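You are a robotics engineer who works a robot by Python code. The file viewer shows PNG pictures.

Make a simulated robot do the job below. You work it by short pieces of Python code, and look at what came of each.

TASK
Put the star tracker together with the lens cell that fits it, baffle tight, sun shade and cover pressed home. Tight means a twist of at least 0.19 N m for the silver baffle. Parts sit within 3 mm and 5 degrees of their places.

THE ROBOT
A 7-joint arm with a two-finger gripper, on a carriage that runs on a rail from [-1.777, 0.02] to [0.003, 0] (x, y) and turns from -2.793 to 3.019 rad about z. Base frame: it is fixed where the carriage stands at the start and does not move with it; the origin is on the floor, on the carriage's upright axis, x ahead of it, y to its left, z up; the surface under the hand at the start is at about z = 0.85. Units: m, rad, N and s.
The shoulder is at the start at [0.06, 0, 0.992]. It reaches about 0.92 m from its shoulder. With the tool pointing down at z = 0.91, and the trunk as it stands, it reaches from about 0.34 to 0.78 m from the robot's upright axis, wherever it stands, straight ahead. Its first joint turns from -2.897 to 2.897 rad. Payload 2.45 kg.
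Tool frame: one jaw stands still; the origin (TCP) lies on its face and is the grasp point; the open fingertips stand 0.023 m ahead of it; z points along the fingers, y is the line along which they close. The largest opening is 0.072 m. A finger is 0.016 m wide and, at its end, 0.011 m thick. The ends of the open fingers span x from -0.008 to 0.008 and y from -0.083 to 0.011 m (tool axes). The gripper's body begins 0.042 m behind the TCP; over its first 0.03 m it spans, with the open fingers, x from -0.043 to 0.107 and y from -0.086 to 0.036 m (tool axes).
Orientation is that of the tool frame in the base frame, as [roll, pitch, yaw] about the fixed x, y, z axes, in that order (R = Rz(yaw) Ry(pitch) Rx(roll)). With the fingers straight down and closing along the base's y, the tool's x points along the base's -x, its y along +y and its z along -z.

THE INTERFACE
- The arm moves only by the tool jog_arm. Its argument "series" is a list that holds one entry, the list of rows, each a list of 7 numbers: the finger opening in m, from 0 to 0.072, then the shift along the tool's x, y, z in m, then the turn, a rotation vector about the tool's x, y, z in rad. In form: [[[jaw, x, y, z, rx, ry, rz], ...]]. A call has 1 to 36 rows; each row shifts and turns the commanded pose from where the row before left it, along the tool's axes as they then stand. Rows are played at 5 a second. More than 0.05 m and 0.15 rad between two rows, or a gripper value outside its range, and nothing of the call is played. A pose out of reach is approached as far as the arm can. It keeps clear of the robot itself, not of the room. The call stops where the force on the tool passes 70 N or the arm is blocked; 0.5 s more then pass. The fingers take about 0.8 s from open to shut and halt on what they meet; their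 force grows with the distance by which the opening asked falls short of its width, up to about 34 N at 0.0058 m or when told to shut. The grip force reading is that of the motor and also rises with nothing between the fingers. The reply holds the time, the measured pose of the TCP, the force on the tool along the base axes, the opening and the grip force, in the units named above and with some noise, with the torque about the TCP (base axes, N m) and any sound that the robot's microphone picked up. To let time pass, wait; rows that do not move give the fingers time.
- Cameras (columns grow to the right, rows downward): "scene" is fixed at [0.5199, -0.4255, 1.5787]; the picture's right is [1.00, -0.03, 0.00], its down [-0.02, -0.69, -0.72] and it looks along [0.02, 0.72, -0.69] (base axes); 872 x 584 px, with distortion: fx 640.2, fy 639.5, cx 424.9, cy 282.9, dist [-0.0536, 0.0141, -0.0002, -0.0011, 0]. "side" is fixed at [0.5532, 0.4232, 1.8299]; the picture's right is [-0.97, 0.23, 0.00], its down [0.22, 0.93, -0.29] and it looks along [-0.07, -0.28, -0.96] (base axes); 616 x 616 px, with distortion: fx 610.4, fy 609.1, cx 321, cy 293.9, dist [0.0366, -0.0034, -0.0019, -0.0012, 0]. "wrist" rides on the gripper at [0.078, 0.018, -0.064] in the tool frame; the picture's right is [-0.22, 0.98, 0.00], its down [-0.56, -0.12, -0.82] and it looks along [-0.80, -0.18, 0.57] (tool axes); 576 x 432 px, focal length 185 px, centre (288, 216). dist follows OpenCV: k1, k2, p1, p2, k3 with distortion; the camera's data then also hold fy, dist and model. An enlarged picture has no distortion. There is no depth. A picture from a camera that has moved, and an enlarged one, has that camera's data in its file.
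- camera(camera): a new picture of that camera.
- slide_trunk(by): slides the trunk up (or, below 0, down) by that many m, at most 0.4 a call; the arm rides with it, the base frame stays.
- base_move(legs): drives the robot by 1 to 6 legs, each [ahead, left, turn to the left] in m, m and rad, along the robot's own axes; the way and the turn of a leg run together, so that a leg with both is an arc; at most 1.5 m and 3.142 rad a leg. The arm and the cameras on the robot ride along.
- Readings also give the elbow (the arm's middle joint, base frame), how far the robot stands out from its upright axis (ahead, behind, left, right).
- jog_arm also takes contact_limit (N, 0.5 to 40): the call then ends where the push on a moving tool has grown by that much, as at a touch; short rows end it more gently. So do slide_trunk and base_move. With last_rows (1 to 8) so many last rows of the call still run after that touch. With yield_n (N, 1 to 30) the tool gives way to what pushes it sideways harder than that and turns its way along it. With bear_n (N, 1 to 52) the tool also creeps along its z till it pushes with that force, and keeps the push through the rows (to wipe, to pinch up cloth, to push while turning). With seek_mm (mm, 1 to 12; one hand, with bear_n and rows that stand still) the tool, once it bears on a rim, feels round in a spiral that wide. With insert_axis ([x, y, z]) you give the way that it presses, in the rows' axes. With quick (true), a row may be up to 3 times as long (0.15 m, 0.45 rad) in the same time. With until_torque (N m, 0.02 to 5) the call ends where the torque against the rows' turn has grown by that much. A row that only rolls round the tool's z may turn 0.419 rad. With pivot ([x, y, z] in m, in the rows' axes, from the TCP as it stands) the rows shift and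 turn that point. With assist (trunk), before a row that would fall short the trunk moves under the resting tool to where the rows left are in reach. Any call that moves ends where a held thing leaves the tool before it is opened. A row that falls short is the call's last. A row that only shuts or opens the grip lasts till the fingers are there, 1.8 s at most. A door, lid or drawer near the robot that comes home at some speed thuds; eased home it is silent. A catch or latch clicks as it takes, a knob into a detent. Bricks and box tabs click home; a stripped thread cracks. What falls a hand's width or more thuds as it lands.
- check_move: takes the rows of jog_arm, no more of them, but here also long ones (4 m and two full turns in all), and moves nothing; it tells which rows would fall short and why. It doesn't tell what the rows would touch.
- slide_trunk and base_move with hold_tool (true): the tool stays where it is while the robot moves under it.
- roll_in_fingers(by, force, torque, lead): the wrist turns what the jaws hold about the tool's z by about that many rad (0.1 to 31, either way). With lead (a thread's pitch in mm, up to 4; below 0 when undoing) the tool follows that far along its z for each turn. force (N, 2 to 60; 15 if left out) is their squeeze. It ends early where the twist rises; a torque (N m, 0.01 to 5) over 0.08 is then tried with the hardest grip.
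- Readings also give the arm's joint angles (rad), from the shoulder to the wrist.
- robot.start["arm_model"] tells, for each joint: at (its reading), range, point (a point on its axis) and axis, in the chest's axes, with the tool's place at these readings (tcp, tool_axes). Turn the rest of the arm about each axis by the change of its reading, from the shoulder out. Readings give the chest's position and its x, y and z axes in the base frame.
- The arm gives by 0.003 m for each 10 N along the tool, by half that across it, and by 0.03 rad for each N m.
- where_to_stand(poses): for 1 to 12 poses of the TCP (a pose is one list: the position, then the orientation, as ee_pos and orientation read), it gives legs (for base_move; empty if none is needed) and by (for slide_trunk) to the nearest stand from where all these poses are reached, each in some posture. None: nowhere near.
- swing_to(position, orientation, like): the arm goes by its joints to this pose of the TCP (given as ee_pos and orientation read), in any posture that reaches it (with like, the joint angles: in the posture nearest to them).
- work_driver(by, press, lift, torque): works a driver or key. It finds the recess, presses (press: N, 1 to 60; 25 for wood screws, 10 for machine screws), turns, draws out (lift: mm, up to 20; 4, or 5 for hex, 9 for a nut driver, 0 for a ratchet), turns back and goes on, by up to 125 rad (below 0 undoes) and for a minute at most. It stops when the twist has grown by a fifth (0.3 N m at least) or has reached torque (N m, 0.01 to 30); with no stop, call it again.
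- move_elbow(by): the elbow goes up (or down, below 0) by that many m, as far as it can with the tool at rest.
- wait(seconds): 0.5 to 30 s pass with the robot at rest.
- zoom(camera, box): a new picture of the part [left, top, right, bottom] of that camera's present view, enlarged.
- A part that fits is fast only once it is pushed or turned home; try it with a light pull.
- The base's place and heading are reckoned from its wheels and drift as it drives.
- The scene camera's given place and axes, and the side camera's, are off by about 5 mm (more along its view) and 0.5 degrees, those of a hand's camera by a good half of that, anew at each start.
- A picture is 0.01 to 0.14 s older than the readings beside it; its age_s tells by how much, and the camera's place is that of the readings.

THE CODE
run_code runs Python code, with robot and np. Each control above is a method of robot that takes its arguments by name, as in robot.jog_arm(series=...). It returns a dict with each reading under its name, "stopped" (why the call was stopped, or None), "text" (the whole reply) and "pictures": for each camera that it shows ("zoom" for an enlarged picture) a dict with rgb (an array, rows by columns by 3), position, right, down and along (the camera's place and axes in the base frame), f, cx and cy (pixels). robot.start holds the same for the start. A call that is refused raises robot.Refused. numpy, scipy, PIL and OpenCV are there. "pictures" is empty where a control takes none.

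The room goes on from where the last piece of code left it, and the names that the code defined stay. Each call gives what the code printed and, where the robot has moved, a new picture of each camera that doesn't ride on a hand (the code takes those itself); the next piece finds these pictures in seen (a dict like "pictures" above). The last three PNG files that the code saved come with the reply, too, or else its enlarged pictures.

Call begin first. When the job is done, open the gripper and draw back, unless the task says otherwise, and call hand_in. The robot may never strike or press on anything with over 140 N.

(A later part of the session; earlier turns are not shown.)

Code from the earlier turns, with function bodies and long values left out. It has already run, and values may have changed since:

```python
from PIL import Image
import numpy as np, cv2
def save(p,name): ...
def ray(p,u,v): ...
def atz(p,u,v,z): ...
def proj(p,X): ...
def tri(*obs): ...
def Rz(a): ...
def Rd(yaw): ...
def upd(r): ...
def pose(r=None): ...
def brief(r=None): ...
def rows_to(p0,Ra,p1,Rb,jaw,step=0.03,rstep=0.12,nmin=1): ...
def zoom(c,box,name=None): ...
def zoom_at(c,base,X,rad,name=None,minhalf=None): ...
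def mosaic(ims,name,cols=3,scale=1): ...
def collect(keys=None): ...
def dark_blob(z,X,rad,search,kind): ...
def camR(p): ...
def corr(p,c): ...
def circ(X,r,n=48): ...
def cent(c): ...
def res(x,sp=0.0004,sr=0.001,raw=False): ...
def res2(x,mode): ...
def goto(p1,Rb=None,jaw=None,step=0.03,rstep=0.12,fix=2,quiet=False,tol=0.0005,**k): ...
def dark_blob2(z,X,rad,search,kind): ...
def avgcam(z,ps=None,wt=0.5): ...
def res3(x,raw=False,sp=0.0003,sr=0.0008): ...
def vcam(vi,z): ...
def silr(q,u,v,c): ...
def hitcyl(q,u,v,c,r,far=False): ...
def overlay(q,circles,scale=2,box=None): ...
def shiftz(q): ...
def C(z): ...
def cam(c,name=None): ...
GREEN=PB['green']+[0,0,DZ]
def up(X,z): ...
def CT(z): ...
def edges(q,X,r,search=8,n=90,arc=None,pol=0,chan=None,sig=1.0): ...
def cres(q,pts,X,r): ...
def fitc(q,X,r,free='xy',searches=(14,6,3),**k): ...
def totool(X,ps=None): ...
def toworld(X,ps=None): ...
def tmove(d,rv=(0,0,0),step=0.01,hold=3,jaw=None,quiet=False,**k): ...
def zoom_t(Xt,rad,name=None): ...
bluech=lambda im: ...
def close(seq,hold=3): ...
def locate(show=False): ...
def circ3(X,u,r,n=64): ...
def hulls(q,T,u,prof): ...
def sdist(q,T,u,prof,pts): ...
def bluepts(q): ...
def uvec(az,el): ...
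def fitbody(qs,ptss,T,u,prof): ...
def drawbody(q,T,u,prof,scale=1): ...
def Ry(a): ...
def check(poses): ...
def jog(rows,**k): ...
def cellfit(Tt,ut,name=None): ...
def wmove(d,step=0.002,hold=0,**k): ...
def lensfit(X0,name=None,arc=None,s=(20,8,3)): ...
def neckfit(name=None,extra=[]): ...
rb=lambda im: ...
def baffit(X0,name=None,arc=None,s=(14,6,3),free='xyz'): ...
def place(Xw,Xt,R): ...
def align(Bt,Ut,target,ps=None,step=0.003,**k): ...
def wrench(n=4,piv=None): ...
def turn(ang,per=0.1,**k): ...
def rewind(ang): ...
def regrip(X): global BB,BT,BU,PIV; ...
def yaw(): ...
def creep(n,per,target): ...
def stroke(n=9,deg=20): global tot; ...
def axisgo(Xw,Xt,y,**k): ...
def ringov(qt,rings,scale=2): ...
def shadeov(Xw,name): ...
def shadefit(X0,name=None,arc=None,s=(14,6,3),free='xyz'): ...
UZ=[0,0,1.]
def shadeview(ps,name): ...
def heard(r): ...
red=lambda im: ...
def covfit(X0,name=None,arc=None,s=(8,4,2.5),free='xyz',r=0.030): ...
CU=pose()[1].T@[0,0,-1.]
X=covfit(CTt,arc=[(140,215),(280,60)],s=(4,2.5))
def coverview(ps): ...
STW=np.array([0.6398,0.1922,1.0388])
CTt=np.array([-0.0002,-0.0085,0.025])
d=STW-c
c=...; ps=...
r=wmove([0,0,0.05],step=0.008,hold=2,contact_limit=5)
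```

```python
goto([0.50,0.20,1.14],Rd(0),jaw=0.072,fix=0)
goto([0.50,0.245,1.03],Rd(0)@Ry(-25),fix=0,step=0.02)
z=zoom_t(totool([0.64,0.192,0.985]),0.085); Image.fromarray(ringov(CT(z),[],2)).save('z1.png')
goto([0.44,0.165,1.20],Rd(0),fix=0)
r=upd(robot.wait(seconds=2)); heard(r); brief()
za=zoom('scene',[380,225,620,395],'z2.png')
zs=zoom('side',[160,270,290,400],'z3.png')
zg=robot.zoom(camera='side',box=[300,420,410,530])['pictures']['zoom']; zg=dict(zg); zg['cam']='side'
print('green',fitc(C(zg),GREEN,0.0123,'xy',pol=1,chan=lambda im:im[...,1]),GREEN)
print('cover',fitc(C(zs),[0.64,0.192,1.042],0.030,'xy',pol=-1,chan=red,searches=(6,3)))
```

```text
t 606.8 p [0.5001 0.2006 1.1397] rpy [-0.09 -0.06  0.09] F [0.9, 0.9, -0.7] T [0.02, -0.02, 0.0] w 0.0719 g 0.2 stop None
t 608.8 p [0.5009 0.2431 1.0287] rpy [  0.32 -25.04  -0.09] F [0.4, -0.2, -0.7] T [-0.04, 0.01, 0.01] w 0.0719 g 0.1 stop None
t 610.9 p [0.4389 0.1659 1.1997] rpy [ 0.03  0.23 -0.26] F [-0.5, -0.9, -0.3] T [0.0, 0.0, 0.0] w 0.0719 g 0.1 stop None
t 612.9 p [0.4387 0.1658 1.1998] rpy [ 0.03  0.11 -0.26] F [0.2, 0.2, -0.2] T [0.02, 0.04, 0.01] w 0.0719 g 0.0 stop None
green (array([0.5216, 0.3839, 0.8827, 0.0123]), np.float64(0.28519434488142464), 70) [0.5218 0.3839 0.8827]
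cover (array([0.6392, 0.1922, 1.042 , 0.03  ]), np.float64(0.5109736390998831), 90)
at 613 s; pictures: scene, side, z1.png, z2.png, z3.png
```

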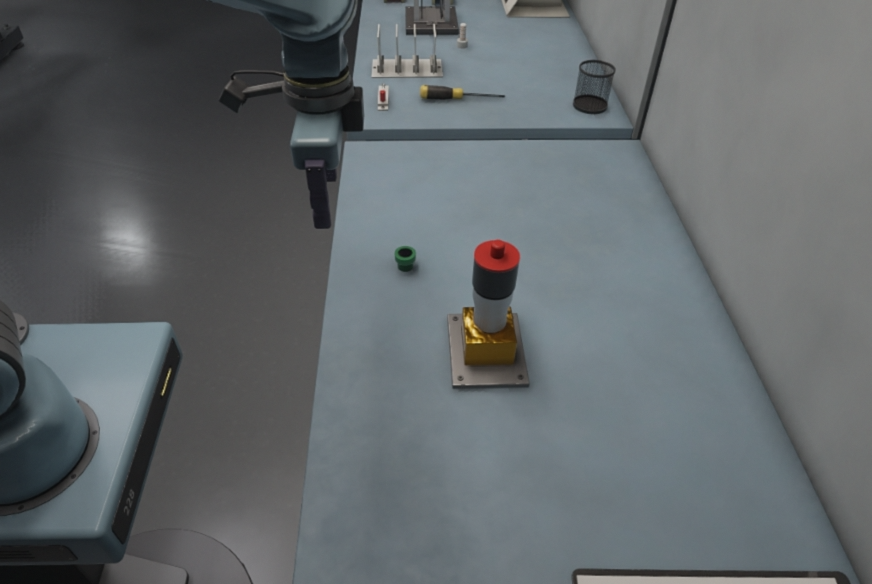

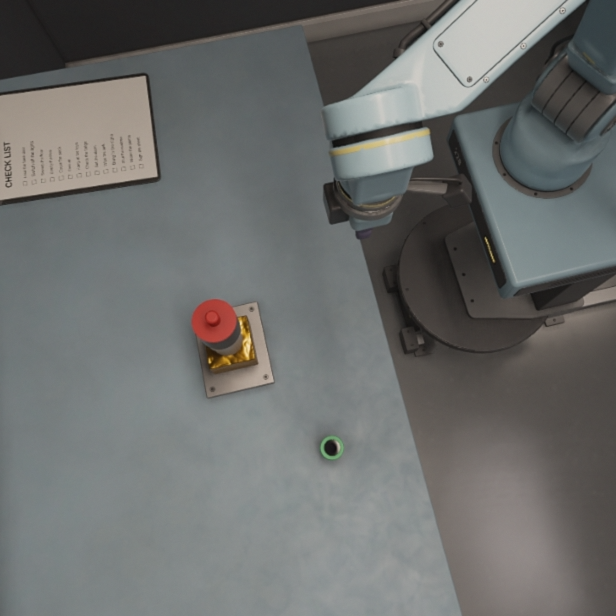

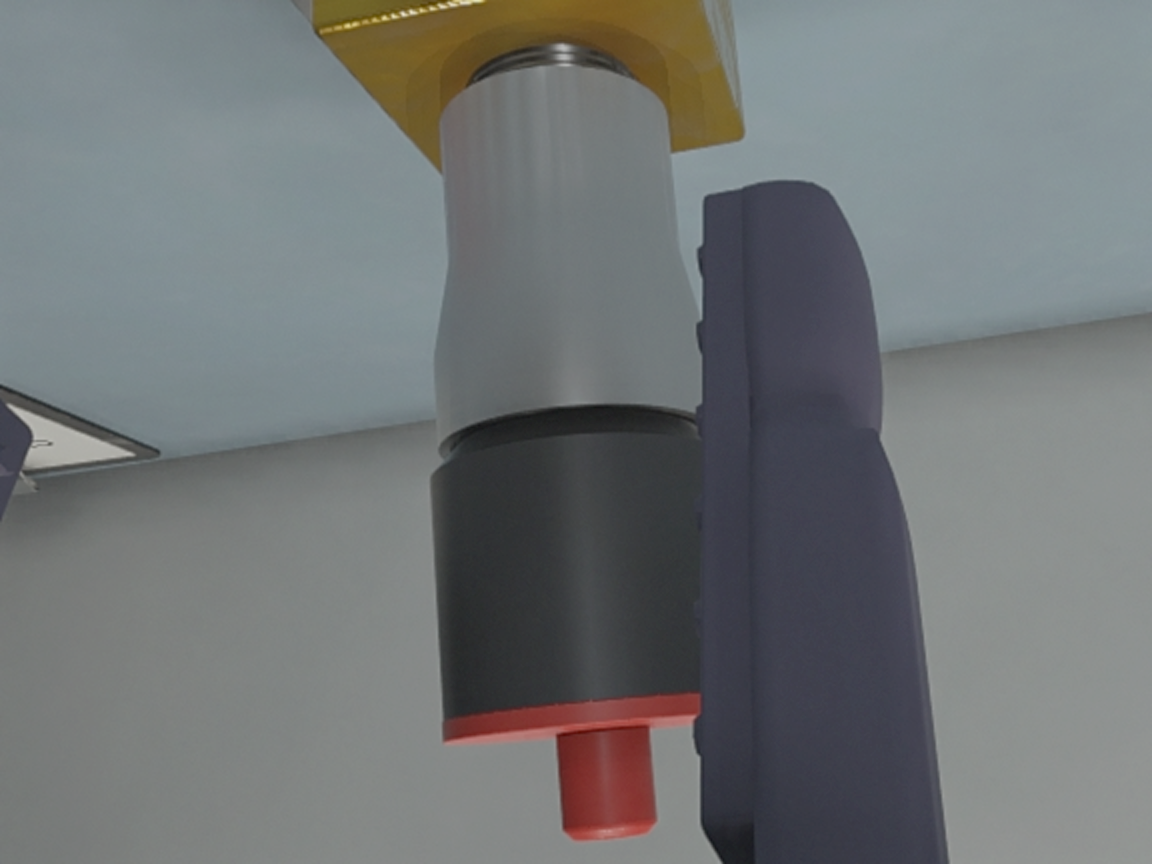

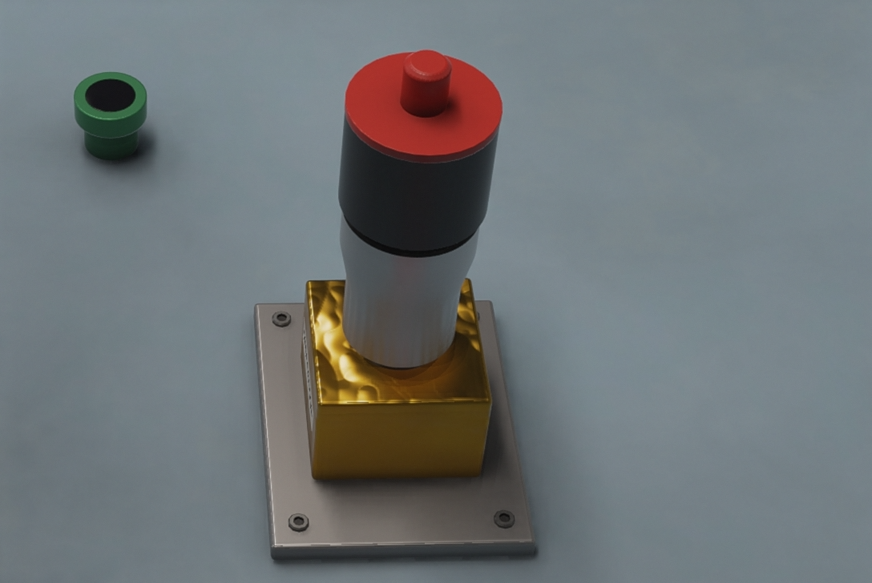

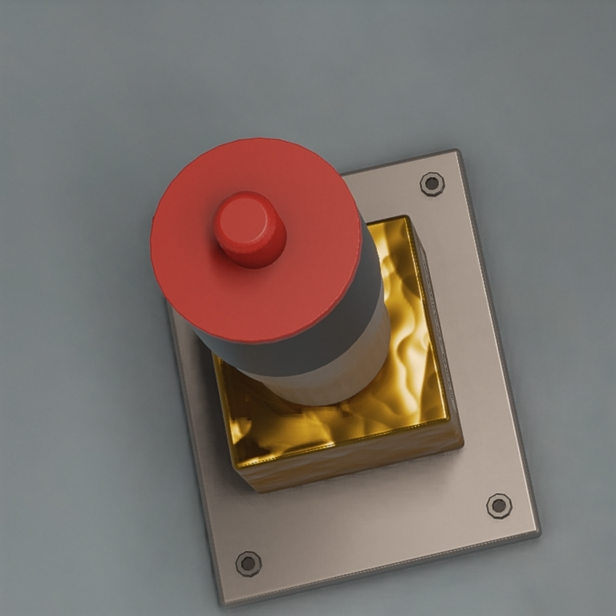

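Request:
hand_in()

```text
Handed in.
```

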